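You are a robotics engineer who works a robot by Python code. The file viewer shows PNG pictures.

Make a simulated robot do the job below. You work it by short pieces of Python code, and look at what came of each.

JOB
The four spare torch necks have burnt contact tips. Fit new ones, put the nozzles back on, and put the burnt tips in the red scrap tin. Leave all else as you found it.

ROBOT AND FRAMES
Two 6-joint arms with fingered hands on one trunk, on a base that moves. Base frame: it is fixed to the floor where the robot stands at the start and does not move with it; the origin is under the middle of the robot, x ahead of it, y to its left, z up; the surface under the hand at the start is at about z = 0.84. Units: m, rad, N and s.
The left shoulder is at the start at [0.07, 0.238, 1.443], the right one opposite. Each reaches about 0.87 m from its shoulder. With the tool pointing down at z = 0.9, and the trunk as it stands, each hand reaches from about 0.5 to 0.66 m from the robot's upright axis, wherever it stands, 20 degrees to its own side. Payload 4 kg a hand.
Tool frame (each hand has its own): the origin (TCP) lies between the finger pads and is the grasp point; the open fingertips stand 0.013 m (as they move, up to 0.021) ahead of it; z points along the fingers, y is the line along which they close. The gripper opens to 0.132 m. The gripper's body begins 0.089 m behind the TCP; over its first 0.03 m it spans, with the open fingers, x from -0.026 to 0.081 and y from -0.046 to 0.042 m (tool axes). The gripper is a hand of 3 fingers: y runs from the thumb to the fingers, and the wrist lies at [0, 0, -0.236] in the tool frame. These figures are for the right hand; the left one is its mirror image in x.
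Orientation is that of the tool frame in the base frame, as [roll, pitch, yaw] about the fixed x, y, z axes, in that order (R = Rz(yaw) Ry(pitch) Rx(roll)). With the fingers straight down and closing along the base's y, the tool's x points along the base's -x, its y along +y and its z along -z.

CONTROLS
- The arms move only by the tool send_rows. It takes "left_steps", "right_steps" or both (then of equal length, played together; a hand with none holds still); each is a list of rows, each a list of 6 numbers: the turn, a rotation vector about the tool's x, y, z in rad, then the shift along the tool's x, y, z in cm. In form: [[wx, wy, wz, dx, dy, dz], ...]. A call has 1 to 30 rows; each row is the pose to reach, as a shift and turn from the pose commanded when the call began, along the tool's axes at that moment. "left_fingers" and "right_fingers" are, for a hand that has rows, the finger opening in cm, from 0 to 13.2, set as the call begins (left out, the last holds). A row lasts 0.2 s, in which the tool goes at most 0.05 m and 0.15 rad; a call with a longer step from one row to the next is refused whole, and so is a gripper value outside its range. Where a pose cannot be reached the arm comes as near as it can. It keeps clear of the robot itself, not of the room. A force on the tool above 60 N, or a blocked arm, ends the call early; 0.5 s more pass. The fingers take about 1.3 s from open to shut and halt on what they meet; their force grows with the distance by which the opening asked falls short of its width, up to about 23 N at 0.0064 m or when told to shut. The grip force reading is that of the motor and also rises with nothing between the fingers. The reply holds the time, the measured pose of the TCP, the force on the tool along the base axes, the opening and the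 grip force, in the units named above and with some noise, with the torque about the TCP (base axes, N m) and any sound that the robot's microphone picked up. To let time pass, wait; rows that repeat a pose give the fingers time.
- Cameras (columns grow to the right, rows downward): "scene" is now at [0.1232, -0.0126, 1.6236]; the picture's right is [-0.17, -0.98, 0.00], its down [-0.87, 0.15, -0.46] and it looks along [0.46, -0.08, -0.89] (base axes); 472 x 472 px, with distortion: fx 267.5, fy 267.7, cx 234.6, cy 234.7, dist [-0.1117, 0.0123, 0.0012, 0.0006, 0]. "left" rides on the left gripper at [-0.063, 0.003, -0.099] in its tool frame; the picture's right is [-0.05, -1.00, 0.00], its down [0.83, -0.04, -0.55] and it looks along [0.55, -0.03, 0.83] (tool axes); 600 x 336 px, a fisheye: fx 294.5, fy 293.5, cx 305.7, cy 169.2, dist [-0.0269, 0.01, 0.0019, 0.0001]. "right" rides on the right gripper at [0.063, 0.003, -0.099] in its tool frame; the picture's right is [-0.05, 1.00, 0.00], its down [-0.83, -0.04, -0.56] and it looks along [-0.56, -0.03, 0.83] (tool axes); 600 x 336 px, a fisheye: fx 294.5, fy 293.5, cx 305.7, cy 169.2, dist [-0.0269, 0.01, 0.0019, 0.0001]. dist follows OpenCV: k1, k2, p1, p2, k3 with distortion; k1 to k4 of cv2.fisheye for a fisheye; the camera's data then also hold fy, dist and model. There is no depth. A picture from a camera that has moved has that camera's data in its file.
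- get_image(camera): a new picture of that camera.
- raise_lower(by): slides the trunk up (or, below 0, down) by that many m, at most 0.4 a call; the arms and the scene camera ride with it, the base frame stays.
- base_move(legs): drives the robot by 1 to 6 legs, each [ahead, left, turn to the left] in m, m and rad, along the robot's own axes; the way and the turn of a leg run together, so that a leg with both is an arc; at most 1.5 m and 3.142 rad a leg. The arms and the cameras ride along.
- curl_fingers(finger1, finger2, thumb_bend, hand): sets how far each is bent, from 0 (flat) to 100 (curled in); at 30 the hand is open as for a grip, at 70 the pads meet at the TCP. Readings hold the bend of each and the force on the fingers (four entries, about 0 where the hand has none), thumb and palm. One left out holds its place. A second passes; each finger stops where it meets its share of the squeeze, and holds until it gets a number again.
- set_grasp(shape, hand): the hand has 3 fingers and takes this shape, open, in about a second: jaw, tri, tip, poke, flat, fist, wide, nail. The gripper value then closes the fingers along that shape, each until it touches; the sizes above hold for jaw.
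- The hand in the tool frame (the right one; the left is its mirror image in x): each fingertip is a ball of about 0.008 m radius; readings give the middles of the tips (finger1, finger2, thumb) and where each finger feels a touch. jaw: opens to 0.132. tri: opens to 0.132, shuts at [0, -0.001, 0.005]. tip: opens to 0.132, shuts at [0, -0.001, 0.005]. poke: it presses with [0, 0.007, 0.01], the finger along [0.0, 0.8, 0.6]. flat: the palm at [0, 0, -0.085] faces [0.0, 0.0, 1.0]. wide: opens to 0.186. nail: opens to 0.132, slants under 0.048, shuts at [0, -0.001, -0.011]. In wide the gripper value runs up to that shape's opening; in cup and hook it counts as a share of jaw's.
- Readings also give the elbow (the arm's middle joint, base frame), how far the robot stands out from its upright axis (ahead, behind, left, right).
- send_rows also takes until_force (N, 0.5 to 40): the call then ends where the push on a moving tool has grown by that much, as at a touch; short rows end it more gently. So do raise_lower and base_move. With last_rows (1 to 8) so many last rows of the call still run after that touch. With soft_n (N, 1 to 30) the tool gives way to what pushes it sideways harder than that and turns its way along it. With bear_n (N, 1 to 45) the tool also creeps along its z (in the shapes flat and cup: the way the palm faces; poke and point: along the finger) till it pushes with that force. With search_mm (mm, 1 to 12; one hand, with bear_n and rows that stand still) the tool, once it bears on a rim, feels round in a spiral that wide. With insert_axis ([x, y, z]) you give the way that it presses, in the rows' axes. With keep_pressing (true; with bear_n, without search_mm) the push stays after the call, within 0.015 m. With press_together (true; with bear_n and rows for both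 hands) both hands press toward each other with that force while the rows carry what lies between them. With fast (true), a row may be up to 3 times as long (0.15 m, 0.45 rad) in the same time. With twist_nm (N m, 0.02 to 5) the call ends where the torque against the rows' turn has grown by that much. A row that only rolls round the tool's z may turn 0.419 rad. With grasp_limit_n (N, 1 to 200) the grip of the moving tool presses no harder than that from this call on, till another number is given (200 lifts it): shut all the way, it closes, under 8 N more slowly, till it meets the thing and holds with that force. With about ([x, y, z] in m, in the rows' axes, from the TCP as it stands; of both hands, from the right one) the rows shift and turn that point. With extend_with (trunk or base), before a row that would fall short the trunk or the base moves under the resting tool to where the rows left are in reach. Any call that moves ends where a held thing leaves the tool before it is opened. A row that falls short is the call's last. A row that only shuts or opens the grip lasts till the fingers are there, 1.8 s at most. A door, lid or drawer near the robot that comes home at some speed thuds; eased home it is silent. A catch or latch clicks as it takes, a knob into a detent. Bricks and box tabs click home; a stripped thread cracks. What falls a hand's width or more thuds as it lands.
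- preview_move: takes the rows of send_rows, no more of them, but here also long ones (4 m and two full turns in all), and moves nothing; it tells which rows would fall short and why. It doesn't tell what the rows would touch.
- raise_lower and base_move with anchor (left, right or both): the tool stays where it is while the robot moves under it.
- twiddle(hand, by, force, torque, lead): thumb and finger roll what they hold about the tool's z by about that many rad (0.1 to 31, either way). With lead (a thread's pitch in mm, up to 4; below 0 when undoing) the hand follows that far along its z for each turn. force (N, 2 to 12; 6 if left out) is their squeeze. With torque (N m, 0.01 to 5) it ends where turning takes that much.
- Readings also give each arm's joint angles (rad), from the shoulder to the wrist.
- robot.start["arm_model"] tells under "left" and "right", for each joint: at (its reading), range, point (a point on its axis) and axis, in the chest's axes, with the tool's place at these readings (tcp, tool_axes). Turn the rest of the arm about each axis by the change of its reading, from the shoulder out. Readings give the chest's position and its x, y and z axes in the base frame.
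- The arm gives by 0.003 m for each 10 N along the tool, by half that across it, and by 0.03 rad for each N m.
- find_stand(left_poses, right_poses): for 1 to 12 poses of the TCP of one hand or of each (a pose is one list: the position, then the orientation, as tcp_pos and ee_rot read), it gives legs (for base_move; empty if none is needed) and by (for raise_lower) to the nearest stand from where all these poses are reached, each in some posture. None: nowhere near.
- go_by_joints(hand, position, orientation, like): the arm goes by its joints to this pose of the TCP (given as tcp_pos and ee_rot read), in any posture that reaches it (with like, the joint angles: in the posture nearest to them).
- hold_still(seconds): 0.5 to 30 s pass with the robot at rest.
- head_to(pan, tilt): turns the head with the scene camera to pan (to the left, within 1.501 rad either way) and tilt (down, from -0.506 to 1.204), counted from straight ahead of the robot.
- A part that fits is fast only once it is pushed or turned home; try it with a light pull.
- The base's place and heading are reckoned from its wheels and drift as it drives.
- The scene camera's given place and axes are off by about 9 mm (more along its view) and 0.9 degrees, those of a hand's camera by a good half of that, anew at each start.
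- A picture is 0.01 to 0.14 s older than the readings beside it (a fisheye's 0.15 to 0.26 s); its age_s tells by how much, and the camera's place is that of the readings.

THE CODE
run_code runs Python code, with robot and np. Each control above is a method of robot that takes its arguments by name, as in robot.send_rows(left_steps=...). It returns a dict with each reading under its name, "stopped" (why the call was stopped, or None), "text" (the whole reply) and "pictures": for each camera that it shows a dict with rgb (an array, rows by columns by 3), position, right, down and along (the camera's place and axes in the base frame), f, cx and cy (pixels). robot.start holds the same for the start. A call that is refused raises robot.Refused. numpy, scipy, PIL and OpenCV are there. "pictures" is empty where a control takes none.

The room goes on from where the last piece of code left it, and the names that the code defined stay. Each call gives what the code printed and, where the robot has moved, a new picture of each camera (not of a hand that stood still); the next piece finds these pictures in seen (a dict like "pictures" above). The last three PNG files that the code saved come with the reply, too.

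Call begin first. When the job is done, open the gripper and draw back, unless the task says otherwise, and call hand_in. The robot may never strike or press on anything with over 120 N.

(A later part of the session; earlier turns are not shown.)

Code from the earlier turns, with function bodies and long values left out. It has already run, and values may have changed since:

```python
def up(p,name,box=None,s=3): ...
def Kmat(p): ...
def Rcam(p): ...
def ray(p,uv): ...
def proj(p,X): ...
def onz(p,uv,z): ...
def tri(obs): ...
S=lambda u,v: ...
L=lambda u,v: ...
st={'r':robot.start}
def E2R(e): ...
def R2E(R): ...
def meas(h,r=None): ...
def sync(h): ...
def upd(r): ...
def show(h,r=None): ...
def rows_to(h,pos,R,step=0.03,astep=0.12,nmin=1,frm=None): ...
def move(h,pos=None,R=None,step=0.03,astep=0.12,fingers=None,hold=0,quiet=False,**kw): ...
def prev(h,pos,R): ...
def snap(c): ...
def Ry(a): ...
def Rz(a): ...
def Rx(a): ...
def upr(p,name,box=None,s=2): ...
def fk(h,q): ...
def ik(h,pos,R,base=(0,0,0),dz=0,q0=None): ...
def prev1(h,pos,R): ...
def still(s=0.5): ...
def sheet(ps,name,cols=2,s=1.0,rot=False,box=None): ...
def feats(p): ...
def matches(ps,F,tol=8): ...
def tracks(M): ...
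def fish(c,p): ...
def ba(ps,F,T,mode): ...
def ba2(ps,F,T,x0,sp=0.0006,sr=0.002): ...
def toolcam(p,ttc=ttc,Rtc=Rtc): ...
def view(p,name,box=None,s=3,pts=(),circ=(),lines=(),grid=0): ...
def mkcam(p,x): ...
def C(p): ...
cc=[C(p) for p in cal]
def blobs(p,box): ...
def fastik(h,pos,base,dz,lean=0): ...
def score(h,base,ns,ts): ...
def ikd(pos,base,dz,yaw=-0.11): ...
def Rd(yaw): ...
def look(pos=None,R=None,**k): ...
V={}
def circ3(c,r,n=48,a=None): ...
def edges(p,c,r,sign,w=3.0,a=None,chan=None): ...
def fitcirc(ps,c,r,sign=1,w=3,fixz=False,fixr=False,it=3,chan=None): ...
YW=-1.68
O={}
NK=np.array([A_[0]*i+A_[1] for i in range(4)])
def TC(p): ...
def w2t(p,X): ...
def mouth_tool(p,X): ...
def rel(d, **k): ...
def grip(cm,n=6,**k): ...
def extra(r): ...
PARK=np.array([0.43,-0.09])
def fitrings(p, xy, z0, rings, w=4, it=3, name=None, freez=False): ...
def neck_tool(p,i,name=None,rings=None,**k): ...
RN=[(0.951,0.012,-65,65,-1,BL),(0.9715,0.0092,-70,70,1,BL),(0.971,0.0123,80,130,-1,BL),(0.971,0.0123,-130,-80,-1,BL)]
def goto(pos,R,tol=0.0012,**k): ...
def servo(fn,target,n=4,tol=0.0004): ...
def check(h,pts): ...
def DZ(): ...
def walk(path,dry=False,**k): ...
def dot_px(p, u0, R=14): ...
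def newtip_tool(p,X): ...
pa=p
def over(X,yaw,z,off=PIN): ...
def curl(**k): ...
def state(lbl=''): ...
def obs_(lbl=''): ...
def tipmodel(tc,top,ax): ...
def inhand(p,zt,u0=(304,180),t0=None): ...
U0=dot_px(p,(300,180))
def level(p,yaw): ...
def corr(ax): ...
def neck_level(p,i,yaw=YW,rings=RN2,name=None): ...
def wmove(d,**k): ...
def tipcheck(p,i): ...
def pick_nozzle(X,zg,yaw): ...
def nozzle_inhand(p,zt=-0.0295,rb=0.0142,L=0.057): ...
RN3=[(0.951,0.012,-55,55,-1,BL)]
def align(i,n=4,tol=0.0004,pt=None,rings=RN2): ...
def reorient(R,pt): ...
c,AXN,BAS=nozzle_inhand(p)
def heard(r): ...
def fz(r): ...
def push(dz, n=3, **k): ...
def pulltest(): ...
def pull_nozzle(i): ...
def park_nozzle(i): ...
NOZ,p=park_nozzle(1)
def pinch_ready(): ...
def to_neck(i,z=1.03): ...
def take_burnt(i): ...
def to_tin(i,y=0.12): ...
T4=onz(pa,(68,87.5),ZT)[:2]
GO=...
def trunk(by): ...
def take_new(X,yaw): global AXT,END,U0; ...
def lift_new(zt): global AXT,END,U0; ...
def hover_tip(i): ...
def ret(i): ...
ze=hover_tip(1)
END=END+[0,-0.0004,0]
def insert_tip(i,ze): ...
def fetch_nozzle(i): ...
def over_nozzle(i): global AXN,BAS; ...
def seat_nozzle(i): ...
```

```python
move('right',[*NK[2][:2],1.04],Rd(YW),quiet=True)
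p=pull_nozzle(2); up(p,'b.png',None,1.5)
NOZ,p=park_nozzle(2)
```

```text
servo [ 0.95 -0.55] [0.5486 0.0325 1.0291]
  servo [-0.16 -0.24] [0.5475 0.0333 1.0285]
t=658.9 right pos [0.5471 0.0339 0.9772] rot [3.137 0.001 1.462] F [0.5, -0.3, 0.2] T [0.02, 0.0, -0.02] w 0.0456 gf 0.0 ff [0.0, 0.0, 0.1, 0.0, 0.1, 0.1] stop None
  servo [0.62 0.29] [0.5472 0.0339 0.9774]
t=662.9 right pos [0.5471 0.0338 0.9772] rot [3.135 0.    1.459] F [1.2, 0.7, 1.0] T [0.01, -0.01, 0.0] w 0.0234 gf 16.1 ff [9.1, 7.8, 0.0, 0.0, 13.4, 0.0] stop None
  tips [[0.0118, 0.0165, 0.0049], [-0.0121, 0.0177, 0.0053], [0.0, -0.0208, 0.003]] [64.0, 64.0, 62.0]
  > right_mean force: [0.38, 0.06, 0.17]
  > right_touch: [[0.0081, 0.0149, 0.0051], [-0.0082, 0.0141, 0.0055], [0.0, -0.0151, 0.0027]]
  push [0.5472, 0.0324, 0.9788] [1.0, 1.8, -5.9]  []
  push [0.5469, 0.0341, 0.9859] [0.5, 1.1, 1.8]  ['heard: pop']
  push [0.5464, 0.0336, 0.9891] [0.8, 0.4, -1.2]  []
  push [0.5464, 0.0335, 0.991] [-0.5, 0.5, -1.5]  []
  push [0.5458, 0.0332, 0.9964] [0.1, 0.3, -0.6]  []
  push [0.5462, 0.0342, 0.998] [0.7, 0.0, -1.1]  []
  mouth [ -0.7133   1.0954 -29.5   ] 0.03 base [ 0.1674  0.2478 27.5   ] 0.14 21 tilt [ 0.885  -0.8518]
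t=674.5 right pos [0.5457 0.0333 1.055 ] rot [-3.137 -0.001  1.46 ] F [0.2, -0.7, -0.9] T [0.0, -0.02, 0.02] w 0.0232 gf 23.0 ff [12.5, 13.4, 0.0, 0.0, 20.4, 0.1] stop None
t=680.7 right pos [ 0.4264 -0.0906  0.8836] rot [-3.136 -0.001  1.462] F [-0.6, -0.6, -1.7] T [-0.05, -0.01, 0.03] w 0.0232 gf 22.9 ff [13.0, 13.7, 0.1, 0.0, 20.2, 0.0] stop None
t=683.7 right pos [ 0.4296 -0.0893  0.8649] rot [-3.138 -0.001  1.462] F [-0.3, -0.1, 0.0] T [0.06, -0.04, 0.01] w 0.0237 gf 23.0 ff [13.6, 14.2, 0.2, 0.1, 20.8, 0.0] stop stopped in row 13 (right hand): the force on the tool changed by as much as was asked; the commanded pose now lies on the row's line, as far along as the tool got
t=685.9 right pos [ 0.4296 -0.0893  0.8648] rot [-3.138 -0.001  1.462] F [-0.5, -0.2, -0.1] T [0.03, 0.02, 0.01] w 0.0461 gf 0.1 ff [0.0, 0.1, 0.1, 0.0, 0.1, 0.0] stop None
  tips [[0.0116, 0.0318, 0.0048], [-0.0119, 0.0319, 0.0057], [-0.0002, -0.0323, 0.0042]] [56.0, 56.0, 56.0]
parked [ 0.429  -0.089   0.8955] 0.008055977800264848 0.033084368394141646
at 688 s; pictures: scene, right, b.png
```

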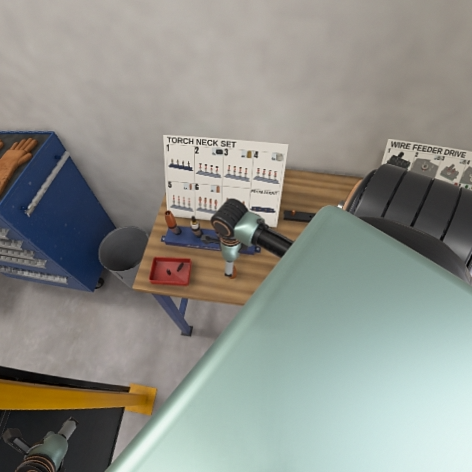

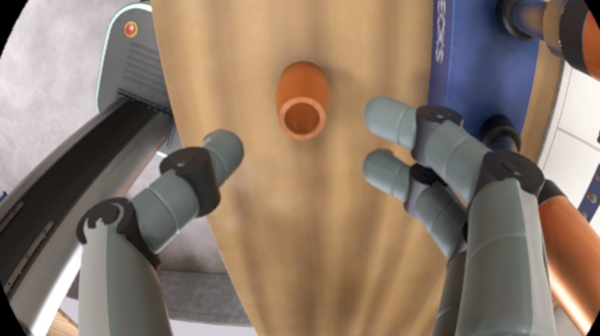

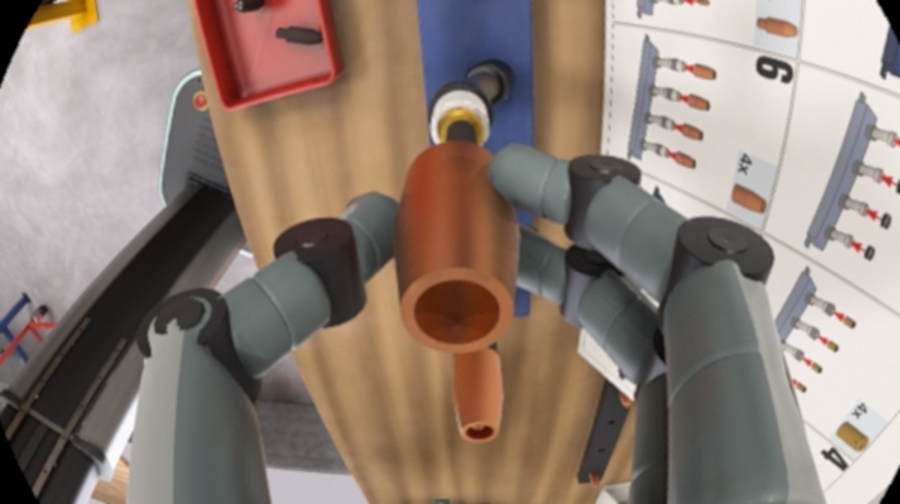

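```python
def take_burnt(i):
    goto(*over(NK[i],YW,1.02,off=[-0.0062,0.0005]))
    p=servo(lambda p:neck_level(p,i,rings=RN)[0],[-0.0062,0.0005],n=2,tol=0.0008)
    r=rel([0,0,meas('right')[0][2]-0.9955],step=0.006,until_force=3); assert not r['stopped']
    p=servo(lambda p:neck_level(p,i)[0],[-0.0062,0.0005],n=4,tol=0.0006); seq=[p]
    upd(robot.curl_fingers(hand='right',thumb_bend=68.8)); still(0.5)
    upd(robot.curl_fingers(hand='right',finger2=73)); still(0.8)
    seq.append(look()); state('pinch')
    r=wmove([0,0,0.004],step=0.002,until_force=3); seq.append(look()); state('4mm')
    ff=st['r']['right_finger forces']
    if min(ff[1],ff[4])<1.7: upd(robot.curl_fingers(hand='right',finger2=74)); still(1); state('firm')
    ff=st['r']['right_finger forces']
    if ff[1]>1.5 and ff[4]>1.5 and not r['stopped']:
        r=wmove([0,0,0.04],step=0.005,until_force=3); seq.append(look()); state('out')
    sheet([np.array(view(q,None,(250,70,360,210),3.6)) for q in seq],'a.png',4)
rel([0,0,-0.02],quiet=True); pinch_ready(); to_neck(2); take_burnt(2)
```

```text
t=692.7 right pos [ 0.4284 -0.0906  0.9452] rot [-3.138 -0.001  1.462] F [-0.2, -1.2, -0.8] T [-0.02, 0.0, 0.0] w 0.028 gf 0.1 ff [0.0, 0.0, 0.1, 0.0, 0.0, 0.1] stop None
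  tips [[0.0123, 0.0209, 0.005], [-0.0124, 0.0209, 0.0048], [0.0009, -0.022, 0.0034]] [62.0, 62.0, 62.0]
t=696.9 right pos [0.5364 0.0312 1.0318] rot [ 3.137 -0.002  1.459] F [-0.1, -0.8, 0.5] T [-0.02, 0.06, -0.01] w 0.0369 gf 0.1 ff [0.0, 0.0, 0.0, 0.0, 0.0, 0.0] stop None
  servo [-0.32  1.1 ] [0.5467 0.0401 1.021 ]
  servo [-0.63  0.25] [0.5488 0.0403 1.0204]
t=702.7 right pos [0.5477 0.0413 0.9959] rot [-3.135  0.002  1.469] F [0.0, -1.4, -0.8] T [0.01, 0.0, 0.0] w 0.0369 gf 0.1 ff [0.1, 0.0, 0.0, 0.1, 0.1, 0.0] stop None
  servo [-0.36  0.73] [0.5478 0.0412 0.9959]
  servo [-0.37  0.56] [0.5479 0.0412 0.996 ]
  servo [-0.32 -0.76] [0.5481 0.0394 0.9965]
  servo [0.54 0.3 ] [0.5476 0.0399 0.9957]
  servo [-0.7  -0.42] [0.5495 0.0415 0.9965]
pinch t=711.5 [0.5495, 0.042, 0.9966] ff [0.1, 1.4] 1.0 tips [[-0.0116, 0.0111, 0.0043], [0.0, -0.0136, 0.0043]] [56.0, 69.0, 68.0] mean [0.7, 0.12, 0.26]
4mm t=713.1 [0.5491, 0.0402, 0.9992] ff [0.0, 1.2] 1.1 tips [[-0.0116, 0.0111, 0.0043], [0.0, -0.0136, 0.0043]] [56.0, 69.0, 68.0] mean [-0.22, 0.14, -0.07]
firm t=715.0 [0.5493, 0.04, 0.9991] ff [0.0, 2.5] 2.0 tips [[-0.0119, 0.0085, 0.0026], [0.0, -0.0136, 0.0043]] [56.0, 70.0, 67.0] mean [0.54, -0.32, -0.33]
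out t=717.8 [0.5498, 0.041, 1.0393] ff [0.0, 2.3] 2.2 tips [[-0.0119, 0.0085, 0.0026], [0.0, -0.0136, 0.0043]] [56.0, 70.0, 67.0] mean [-0.01, 0.25, -0.2]
at 718 s; pictures: scene, right, a.png
```

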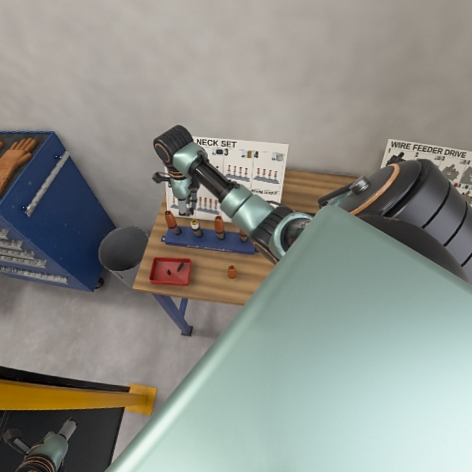

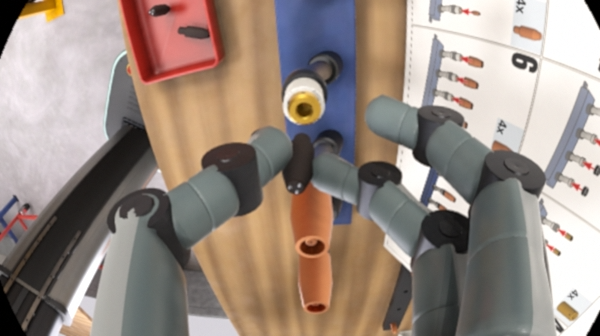

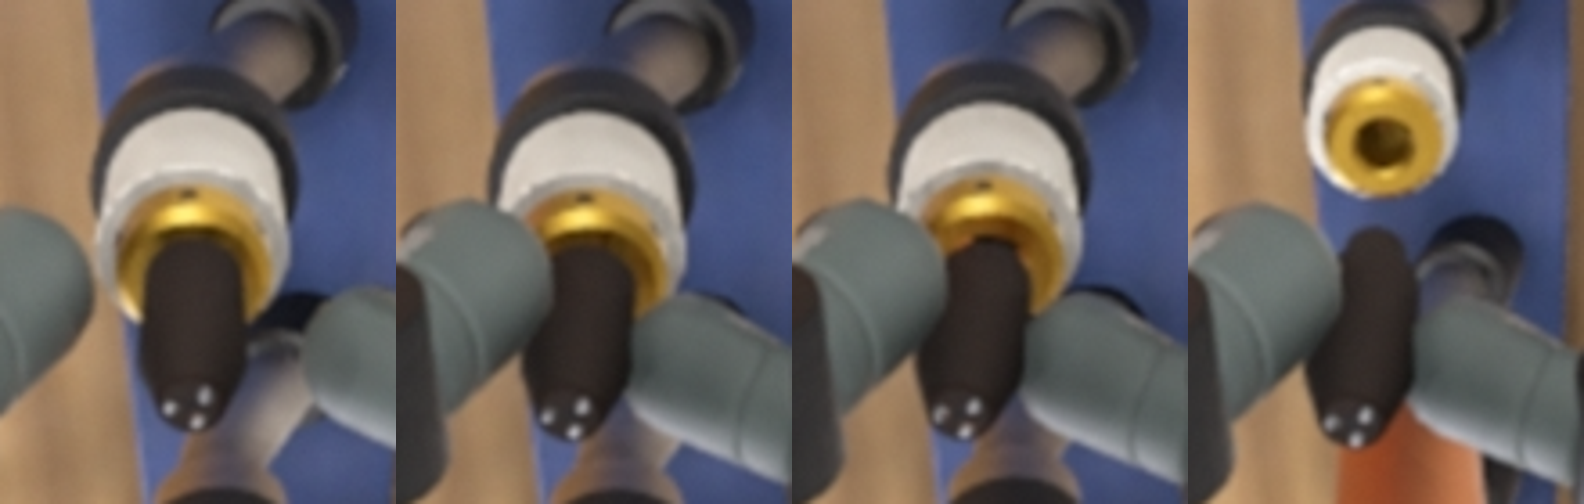

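```python
to_tin(2,0.085)
```

```text
t=722.9 right pos [0.4252 0.0861 0.9207] rot [-3.135 -0.002  1.47 ] F [0.4, 1.2, -0.6] T [-0.02, 0.0, -0.02] w 0.0308 gf 2.3 ff [0.0, 2.2, 0.0, 0.0, 2.1, 0.0] stop None
over tin t=723.5 [0.4263, 0.0862, 0.9181] ff [0.0, 2.3] 2.2 tips [[-0.0119, 0.0085, 0.0026], [0.0, -0.0136, 0.0043]] [56.0, 70.0, 67.0] mean [0.08, 0.25, -0.35]
t=725.4 right pos [0.4259 0.0856 0.884 ] rot [-3.135 -0.002  1.47 ] F [-0.6, -0.9, -1.0] T [0.03, 0.0, 0.01] w 0.0308 gf 2.0 ff [0.0, 2.2, 0.1, 0.1, 2.2, 0.1] stop None
t=726.7 right pos [0.426  0.0854 0.8843] rot [-3.135 -0.002  1.47 ] F [0.6, 0.0, 0.2] T [0.0, 0.01, -0.03] w 0.0365 gf 0.0 ff [0.1, 0.1, 0.0, 0.0, 0.0, 0.1] stop None
  tips [[0.0121, 0.0314, 0.0048], [-0.012, 0.0195, 0.0052], [0.0005, -0.0187, 0.004]] [56.0, 63.0, 64.0]
  > right_mean force: [-0.02, 0.21, -0.03]
up t=729.1 [0.4251, 0.085, 0.9343] ff [0.0, 0.0] 0.0 tips [[-0.0124, 0.0207, 0.0048], [0.0005, -0.0187, 0.004]] [56.0, 62.0, 64.0] mean [0.06, 0.18, -0.44]
at 729 s; pictures: scene, right, a.png
```

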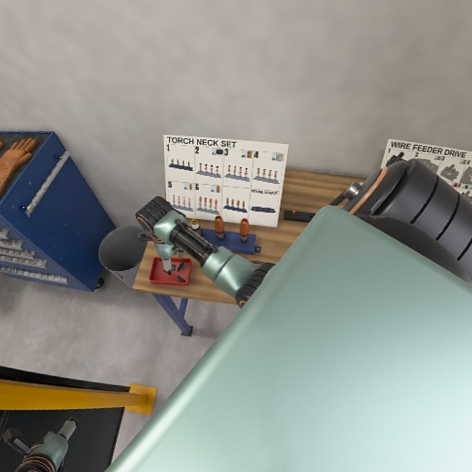

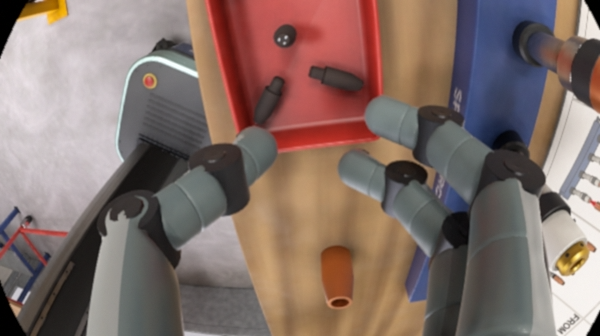

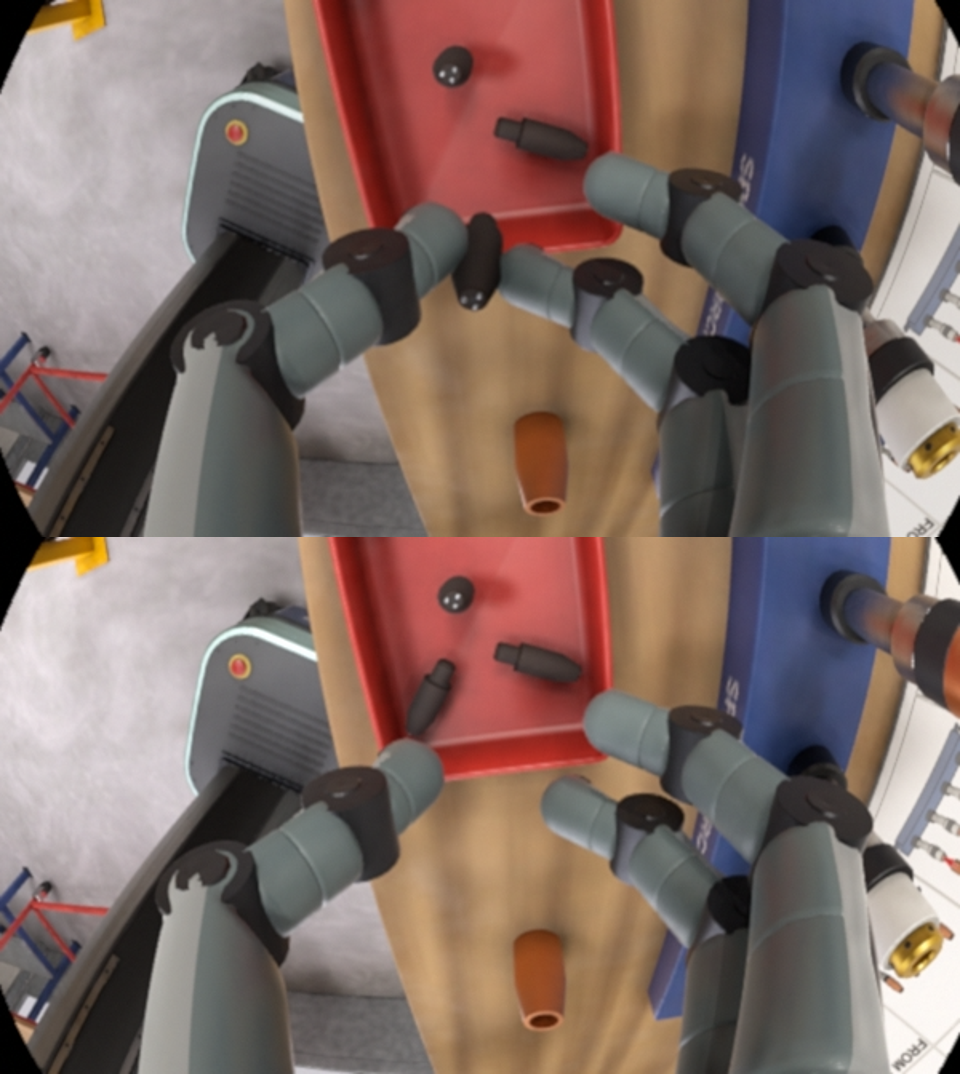

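```python
print('card2 foot',onz(pa,(33,102),0.84),onz(pa,(78,255),0.84))
print('card1 foot',onz(pa,(515,78),0.84),onz(pa,(405,271),0.84))
print('card2 top old frame',tri([(cc[6],(311,322)),(cc[8],(253,278))]))
print('card1 top old frame',tri([(cc[3],(304,326)),(cc[9],(298,292))]))
```

```text
card2 foot [ 0.6798 -0.6042  0.84  ] [ 0.8731 -0.6262  0.84  ]
card1 foot [ 0.6219 -0.246   0.84  ] [ 0.8159 -0.2648  0.84  ]
card2 top old frame (array([ 0.8222, -0.6235,  1.1051]), [[0.2, -0.0], [-0.2, 0.0]])
card1 top old frame (array([ 0.7714, -0.266 ,  1.1034]), [[0.2, 0.3], [-0.2, -0.3]])
at 729 s; pictures: none, as the robot has not moved
```

```python
assert walk(GO+[([0.647,-0.515,0.948],0.2)])
trunk(-0.05)
zt=take_new(T4,0.2)
```

```text
t=741.3 right pos [ 0.648  -0.514   0.9483] rot [ 3.137 -0.004 -2.934] F [-0.4, -0.2, -0.9] T [0.0, 0.0, -0.01] w 0.0365 gf 0.1 ff [0.0, 0.0, 0.1, 0.0, 0.0, 0.0] stop None
trunk None [-0.885, 0.055] [ 0.6483 -0.5125  0.8983]
  servo [ 0.76 -0.53] [ 0.648  -0.5137  0.8951]
  servo [-0.43  0.15] [ 0.6472 -0.5153  0.8963]
t=749.5 right pos [ 0.6481 -0.5155  0.8729] rot [ 3.142  0.007 -2.936] F [0.1, 0.5, -1.0] T [0.02, -0.01, 0.0] w 0.0365 gf 0.1 ff [0.0, 0.1, 0.0, 0.0, 0.0, 0.0] stop None
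  servo [-1.29  0.89] [ 0.6482 -0.5156  0.8731]
  servo [ 0.51 -0.63] [ 0.6486 -0.5141  0.8734]
  servo [0.01 0.66] [ 0.6476 -0.5145  0.8731]
  servo [-0.67 -0.59] [ 0.6476 -0.5146  0.8734]
  servo [ 0.74 -0.29] [ 0.648  -0.5164  0.8734]
  servo [-0.46  0.69] [ 0.6467 -0.5155  0.8732]
[-0.0067  0.0012 -0.0068] [305.2733 179.8067]
pre [6.5868 1.1638]
pinch t=760.1 [0.6467, -0.5155, 0.8733] ff [0.0, 1.3] 1.4 tips [[-0.0116, 0.0126, 0.0056], [-0.0003, -0.0115, 0.0058]] [56.0, 67.0, 70.0] mean [0.32, 0.01, 0.25]
[1.5165 0.2595]
4mm t=761.6 [0.6479, -0.5159, 0.8767] ff [0.1, 1.2] 1.4 tips [[-0.0116, 0.0126, 0.0056], [-0.0003, -0.0115, 0.0058]] [56.0, 67.0, 70.0] mean [0.3, -0.02, 0.09]
[2.488  0.1535]
at 762 s; pictures: scene, right, left, a.png
```

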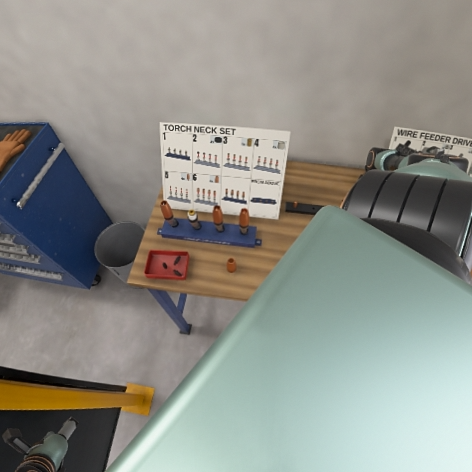

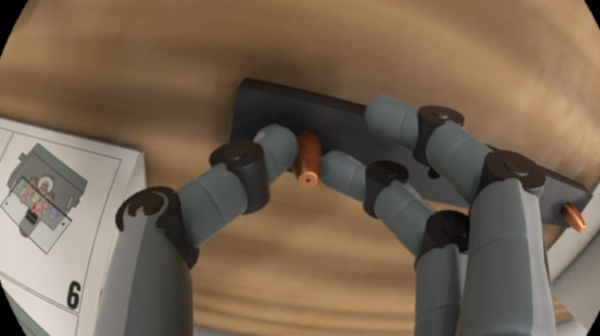

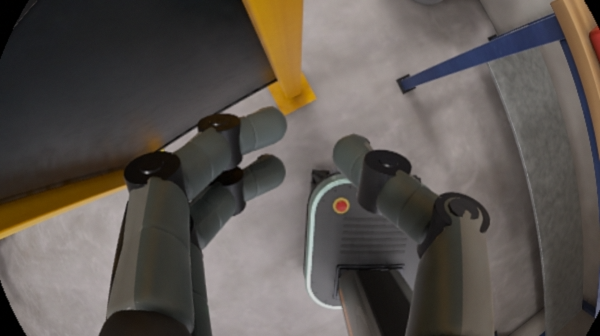

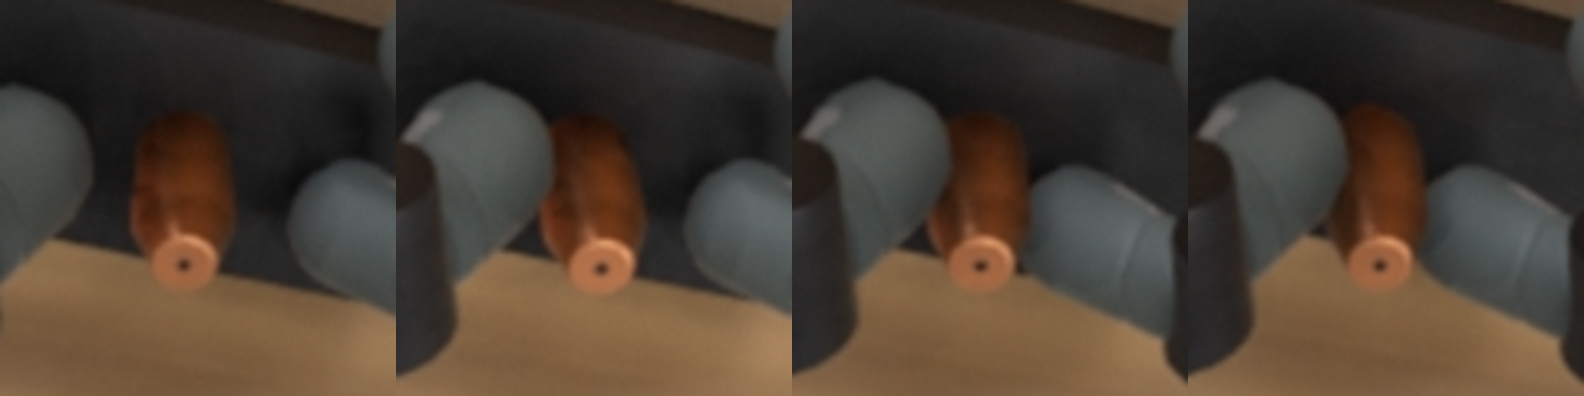

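```python
upd(robot.curl_fingers(hand='right',finger2=74)); still(1.0); p=look(); state('firm'); print(dot_px(p,(305,180)))
ff=st['r']['right_finger forces']; assert min(ff[1],ff[4])>1.6
lift_new(zt)
```

```text
firm t=764.2 [0.6479, -0.5158, 0.8766] ff [0.0, 2.6] 2.6 tips [[-0.012, 0.0115, 0.0038], [-0.0011, -0.0115, 0.0037]] [56.0, 68.0, 69.0] mean [0.38, 0.05, -0.41]
[303.9845 181.0588]
out t=766.6 [0.6495, -0.5146, 0.893] ff [0.1, 2.6] 2.4 tips [[-0.0116, 0.0117, 0.0041], [-0.0011, -0.0115, 0.0037]] [56.0, 68.0, 69.0] mean [0.31, -0.05, -0.23]
  top [-7.1766  0.7169 -6.7594] end [-6.8829  1.5136 27.23  ] tilt deg [0.4949 1.3425]
at 767 s; pictures: scene, right, b.png
```

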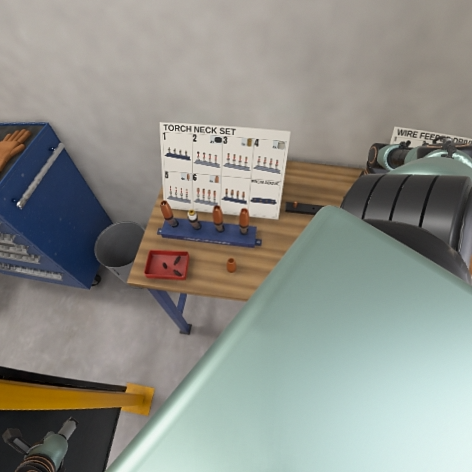

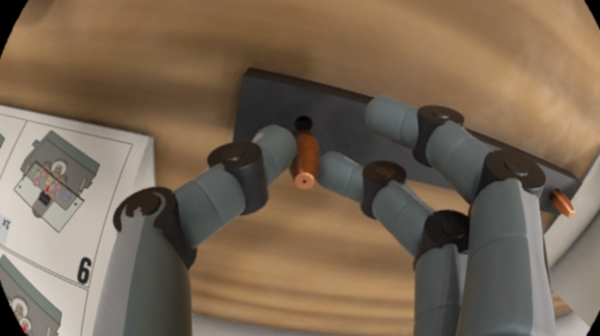

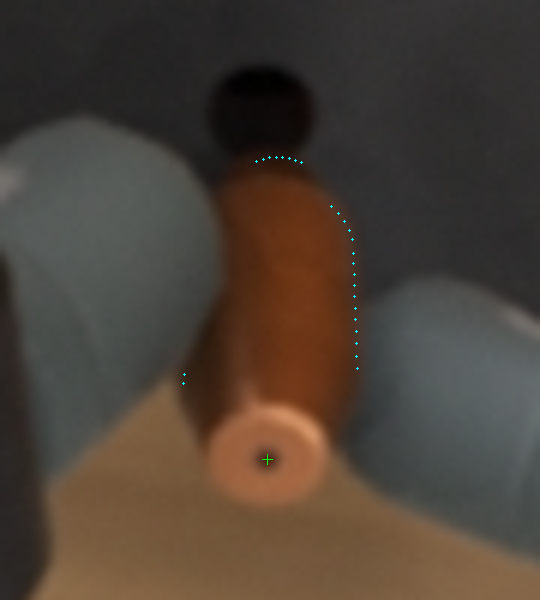

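```python
END=END+[0,-0.0004,0]
trunk(0.05)
assert walk([([0.645,-0.46,0.925],0.2)],step=0.015)
ret(2); ze=hover_tip(2)
```

```text
trunk None [-0.935, 0.005] [ 0.6485 -0.5146  0.9433]
t=769.6 right pos [ 0.6453 -0.4583  0.925 ] rot [-3.141 -0.003 -2.945] F [0.5, 0.7, -1.3] T [0.0, 0.02, 0.01] w 0.0291 gf 2.6 ff [0.0, 2.6, 0.1, 0.1, 2.5, 0.1] stop None
t=783.3 right pos [0.4871 0.0269 1.023 ] rot [-3.138  0.003  1.465] F [-0.4, -0.6, 0.5] T [0.01, 0.01, 0.02] w 0.029 gf 2.2 ff [0.1, 2.4, 0.1, 0.0, 2.5, 0.0] stop None
dot moved [-0.2053  0.0554]
 t=783.9 [0.4872, 0.0268, 1.0228] ff [0.0, 2.5] 2.4 tips [[-0.0113, 0.0111, 0.004], [-0.0011, -0.0115, 0.0037]] [56.0, 68.0, 69.0] mean [-0.05, -0.33, -0.19]
  align [-0.55  0.56] end z 0.9923 0.12 44
at 788 s; pictures: scene, right, left, a.png
```

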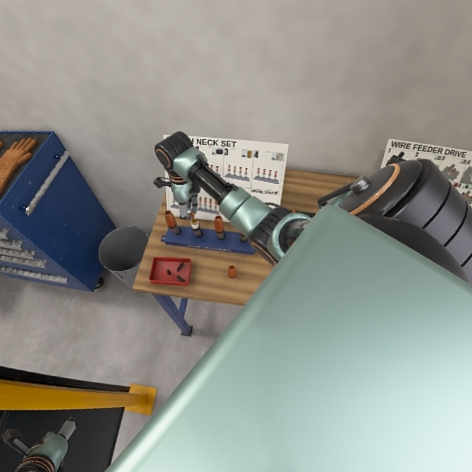

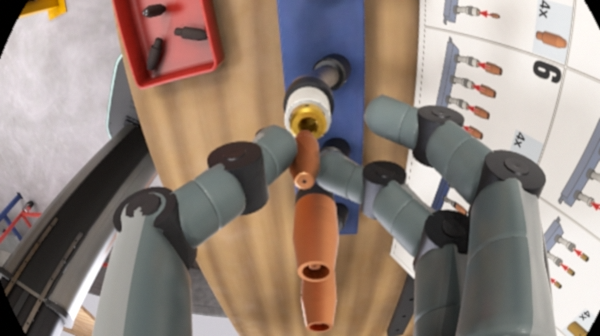

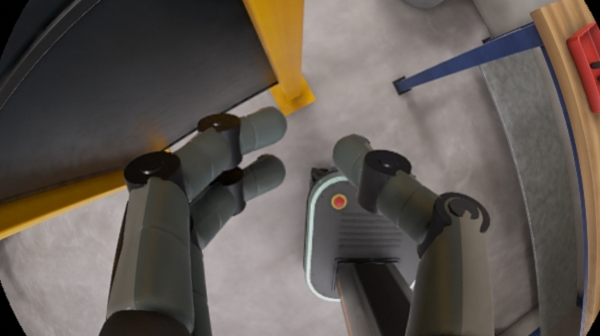

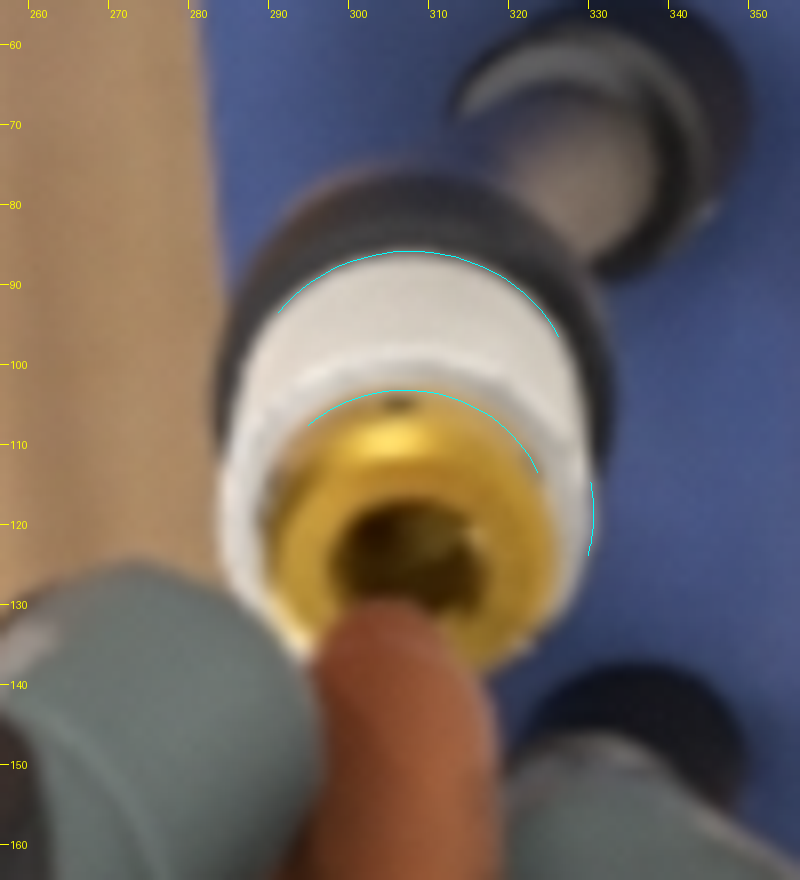

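```python
insert_tip(2,ze)
```

```text
align [-0.37  0.89] end z 0.9799 0.13 44
  align [ 0.14 -0.23] end z 0.9791 0.16 44
  push [0.5484, 0.0408, 1.0026] [-0.03, 0.14, 0.11]  []
  align [0.79 0.11] end z 0.9754 0.18 44
   dot [-0.2127  0.0145]
  push [0.5488, 0.0413, 0.9987] [-0.06, -0.34, -0.58]  []
  align [-0.19  0.3 ] end z 0.9715 0.16 44
   dot [-0.7383 -1.2148]
  push [0.5482, 0.0408, 0.9982] [0.39, -0.05, -0.27]  []
  align [0.06 0.24] end z 0.971 0.17 44
   dot [-0.5928 -0.7844]
  push [0.5488, 0.0414, 0.9947] [0.51, -0.19, 0.48]  []
  align [0.41 0.32] end z 0.9675 0.15 43
   dot [-0.8094 -0.487 ]
  push [0.5472, 0.042, 0.9959] [0.65, -0.75, 1.7]  []
  align [-0.36  0.4 ] end z 0.9686 0.12 44
   dot [-0.9673  3.0654]
  push [0.5471, 0.042, 0.9959] [0.98, -0.99, 1.44]  []
t=802.7 right pos [0.5468 0.0419 0.9961] rot [-3.115  0.011  1.465] F [0.2, 0.0, -0.6] T [-0.04, -0.01, 0.03] w 0.0381 gf 0.0 ff [0.0, 0.0, 0.0, 0.1, 0.0, 0.1] stop None
  tips [[0.0121, 0.0314, 0.0048], [-0.0125, 0.0213, 0.004], [0.0002, -0.0199, 0.004]] [56.0, 63.0, 62.0]
  > right_mean force: [0.34, -0.15, 0.35]
  tip top off axis (mm) [0.042 0.089] 0.14
landed True
at 808 s; pictures: scene, right, a.png
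```

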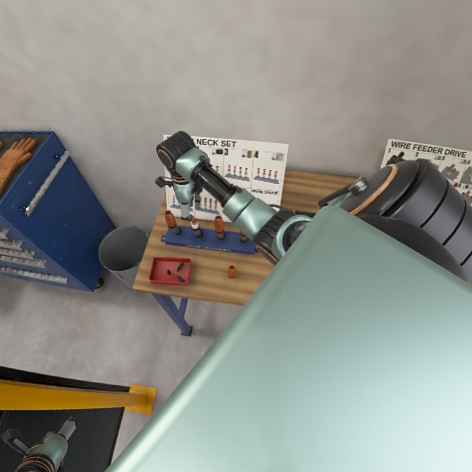

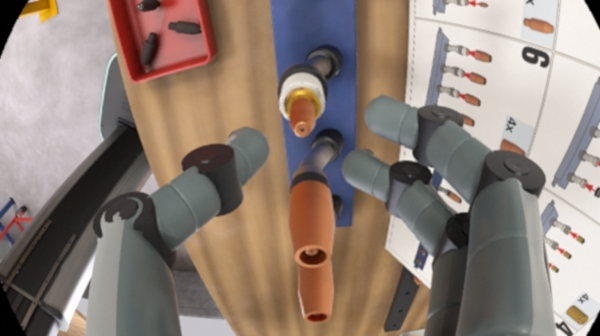

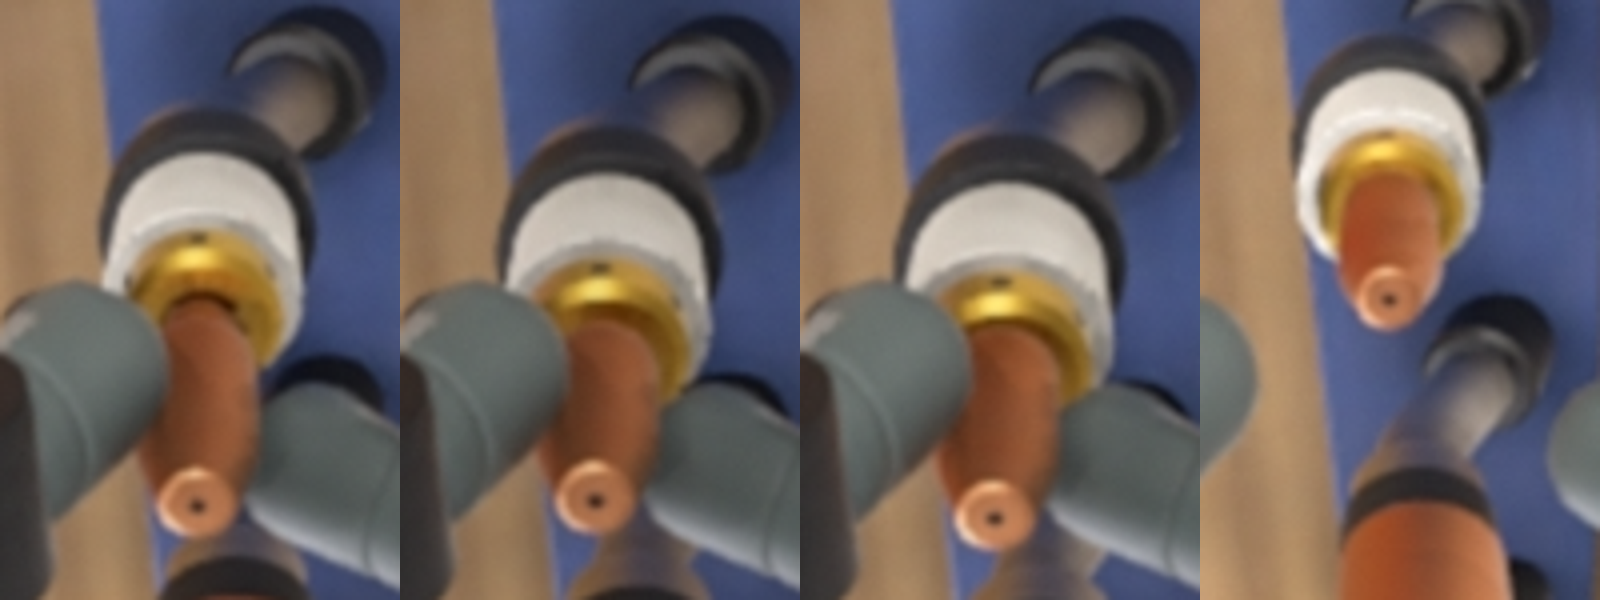

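```python
fetch_nozzle(2); over_nozzle(2)
```

```text
t=811.3 right pos [ 0.4318 -0.0914  0.9528] rot [3.134 0.008 1.464] F [0.5, 0.4, -0.5] T [-0.02, 0.0, 0.02] w 0.0397 gf 0.1 ff [0.1, 0.0, 0.0, 0.0, 0.1, 0.0] stop None
t=815.4 right pos [ 0.4319 -0.0914  0.9529] rot [3.134 0.008 1.464] F [-1.0, 1.0, 0.1] T [-0.01, 0.01, -0.01] w 0.0467 gf 0.1 ff [0.1, 0.1, 0.0, 0.0, 0.0, 0.1] stop None
  tips [[0.0121, 0.0304, 0.0051], [-0.0115, 0.0303, 0.0052], [0.0002, -0.033, 0.0041]] [56.0, 56.0, 56.0]
nozzle at [ 0.4296 -0.0909  0.8955] 0.008075924874203042 0.04266768747723283
  servo [ 1.25 -1.95] [ 0.4301 -0.0913  0.9184]
  servo [0.22 0.56] [ 0.4287 -0.0915  0.9188]
  servo [ 0.28 -0.23] [ 0.4287 -0.0915  0.9188]
t=825.2 right pos [ 0.4268 -0.0911  0.8638] rot [ 3.136 -0.007  1.466] F [0.4, 0.5, -0.2] T [0.03, 0.01, 0.01] w 0.0467 gf 0.0 ff [0.0, 0.0, 0.0, 0.1, 0.0, 0.0] stop None
  servo [0.84 0.62] [ 0.4276 -0.091   0.8652]
  servo [-0.14 -0.31] [ 0.4288 -0.09    0.8659]
t=829.7 right pos [ 0.4288 -0.0899  0.8655] rot [ 3.138 -0.007  1.466] F [-0.5, 0.6, 0.1] T [-0.01, -0.03, -0.05] w 0.0231 gf 22.3 ff [11.4, 10.8, 0.0, 0.0, 20.5, 0.0] stop None
  tips [[0.0125, 0.018, 0.0051], [-0.0116, 0.0178, 0.0053], [0.0002, -0.0196, 0.0031]] [64.0, 64.0, 63.0]
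  > right_mean force: [0.03, 0.07, 0.18]
  > right_touch: [[0.0083, 0.0142, 0.0056], [-0.0077, 0.0138, 0.0054], [-0.0008, -0.0136, 0.0045]]
(array([-0.0008,  0.0033, -0.03  ]), np.float64(0.00831965499038043), np.float64(0.08274002666807008))
t=832.7 right pos [ 0.4291 -0.0889  0.8937] rot [ 3.138 -0.007  1.466] F [1.0, -0.5, -0.5] T [0.02, 0.01, -0.03] w 0.0231 gf 23.0 ff [11.4, 10.9, 0.0, 0.0, 20.6, 0.1] stop None
  mouth [ -1.2495   3.3115 -29.5   ] 0.08 base [-0.2002  1.4576 27.5   ] 0.1 21 tilt [ 1.0541 -1.8622]
t=837.5 right pos [0.5452 0.0315 1.0469] rot [ 3.141 -0.008  1.463] F [0.0, 0.2, -0.1] T [0.0, -0.01, -0.05] w 0.023 gf 23.3 ff [12.1, 10.9, 0.0, 0.1, 20.2, 0.0] stop None
  mouth [ -1.2844   3.2923 -29.5   ] 0.08 base [-0.0153  1.655  27.5   ] 0.19 15 tilt [ 1.2748 -1.6448]
  align [0.11 0.43] end z 1.0166 0.06 19
  mouth [ -2.0086   2.0367 -29.5   ] 0.03 base [-0.2071  0.9498 27.5   ] 0.18 21 tilt [ 1.8096 -1.0918]
  align [-0.32  2.11] end z 0.9778 0.07 19
  align [-0.16 -0.77] end z 0.978 0.07 19
  align [0.65 0.24] end z 0.9768 0.06 19
at 847 s; pictures: scene, right, a.png
```

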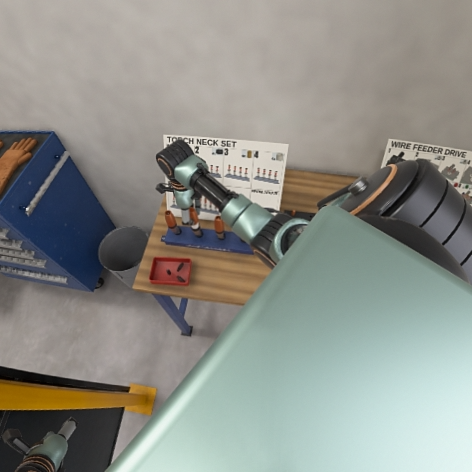

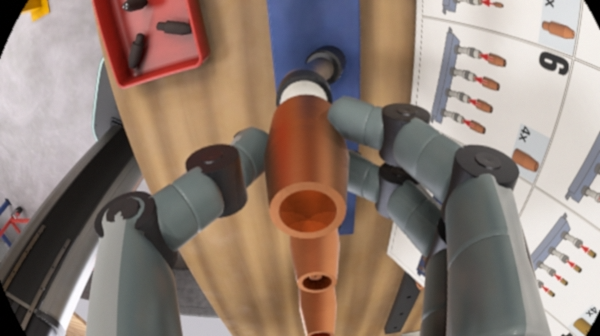

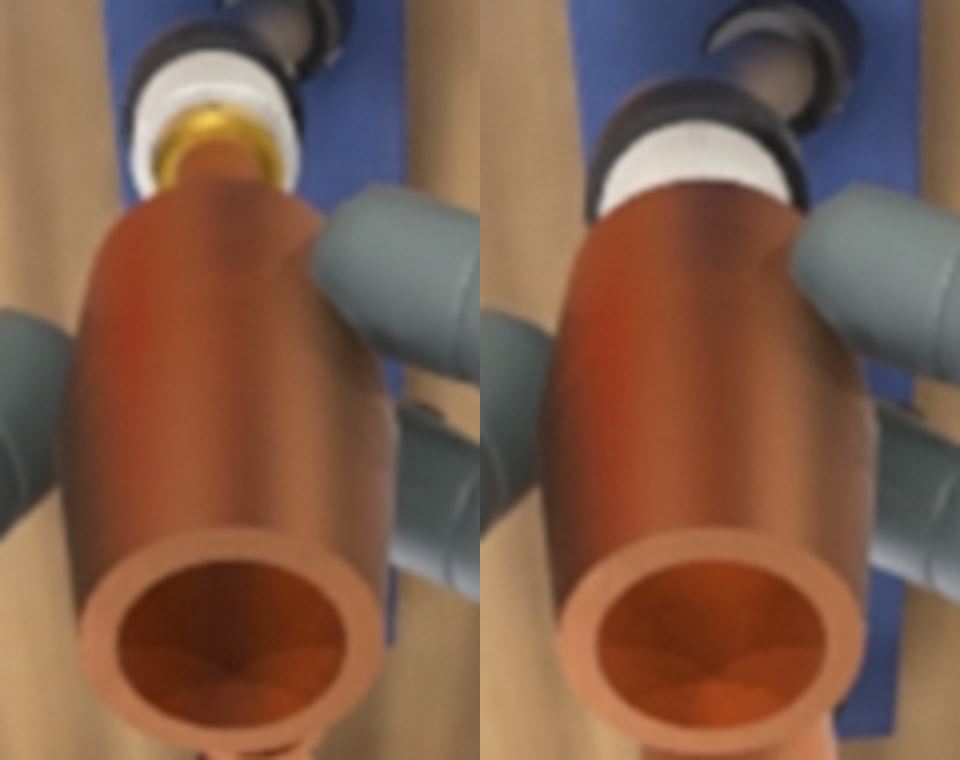

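```python
seat_nozzle(2)
```

```text
push [0.5462, 0.0342, 1.0032] [-0.09, 0.5, -1.0]  []
  push [0.5449, 0.0346, 1.0003] [0.07, 0.28, -0.93]  []
  push [0.5478, 0.0347, 0.9974] [0.22, -0.76, -0.82]  []
  push [0.5466, 0.036, 0.9925] [0.16, 0.09, -1.53]  []
  push [0.5469, 0.0338, 0.9912] [-0.02, 0.2, -0.77]  []
  push [0.5473, 0.0352, 0.9889] [0.01, 0.27, -0.81]  []
  push [0.5462, 0.0347, 0.9866] [0.32, -0.54, 0.23]  []
  push [0.5474, 0.0348, 0.9833] [0.27, -0.41, 3.14]  []
  push [0.546, 0.035, 0.9826] [0.15, 0.04, 3.87]  []
  push [0.5463, 0.035, 0.981] [0.25, 0.43, 6.59]  []
  push [0.5457, 0.0358, 0.9808] [-0.47, -0.11, 9.05]  []
  push [0.5467, 0.0352, 0.9766] [-0.45, -1.73, 9.16]  []
  push [0.546, 0.0338, 0.9762] [0.07, -1.63, 10.12]  ['heard: snap']
  push [0.5473, 0.034, 0.9754] [-0.29, -2.4, 13.52]  []
  push [0.5465, 0.0347, 0.9743] [-0.8, -3.15, 16.27]  []
  push [0.5464, 0.0349, 0.9739] [-1.05, -3.44, 18.49]  []
snap True
  push [0.5464, 0.0348, 0.974] [-0.14, -1.99, 15.56]  []
  push [0.5465, 0.0348, 0.9743] [-0.92, -2.0, 10.17]  []
  push [0.5465, 0.0348, 0.9746] [-0.58, -1.49, 6.99]  []
  push [0.5467, 0.0348, 0.9754] [0.41, -1.45, 0.89]  []
  push [0.5467, 0.0348, 0.9756] [-0.26, -1.65, -1.96]  []
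  push [0.5466, 0.0335, 0.9765] [-0.57, -0.48, -4.75]  []
  push [0.5466, 0.0336, 0.9764] [-0.84, -1.02, -3.0]  []
holds True
t=876.6 right pos [0.5467 0.0338 0.9766] rot [3.122 0.035 1.466] F [0.7, 0.7, -0.2] T [-0.01, 0.0, -0.03] w 0.0464 gf 0.2 ff [0.1, 0.0, 0.1, 0.0, 0.0, 0.1] stop None
  tips [[0.0112, 0.0306, 0.0046], [-0.0121, 0.03, 0.0052], [-0.0005, -0.0321, 0.0041]] [56.0, 56.0, 56.0]
[ 0.0004 -0.0003  0.032 ] 0.007852173537712852 [0.547  0.0336 1.0075] [0.5483 0.032  1.0075]
at 882 s; pictures: scene, right, a.png
```

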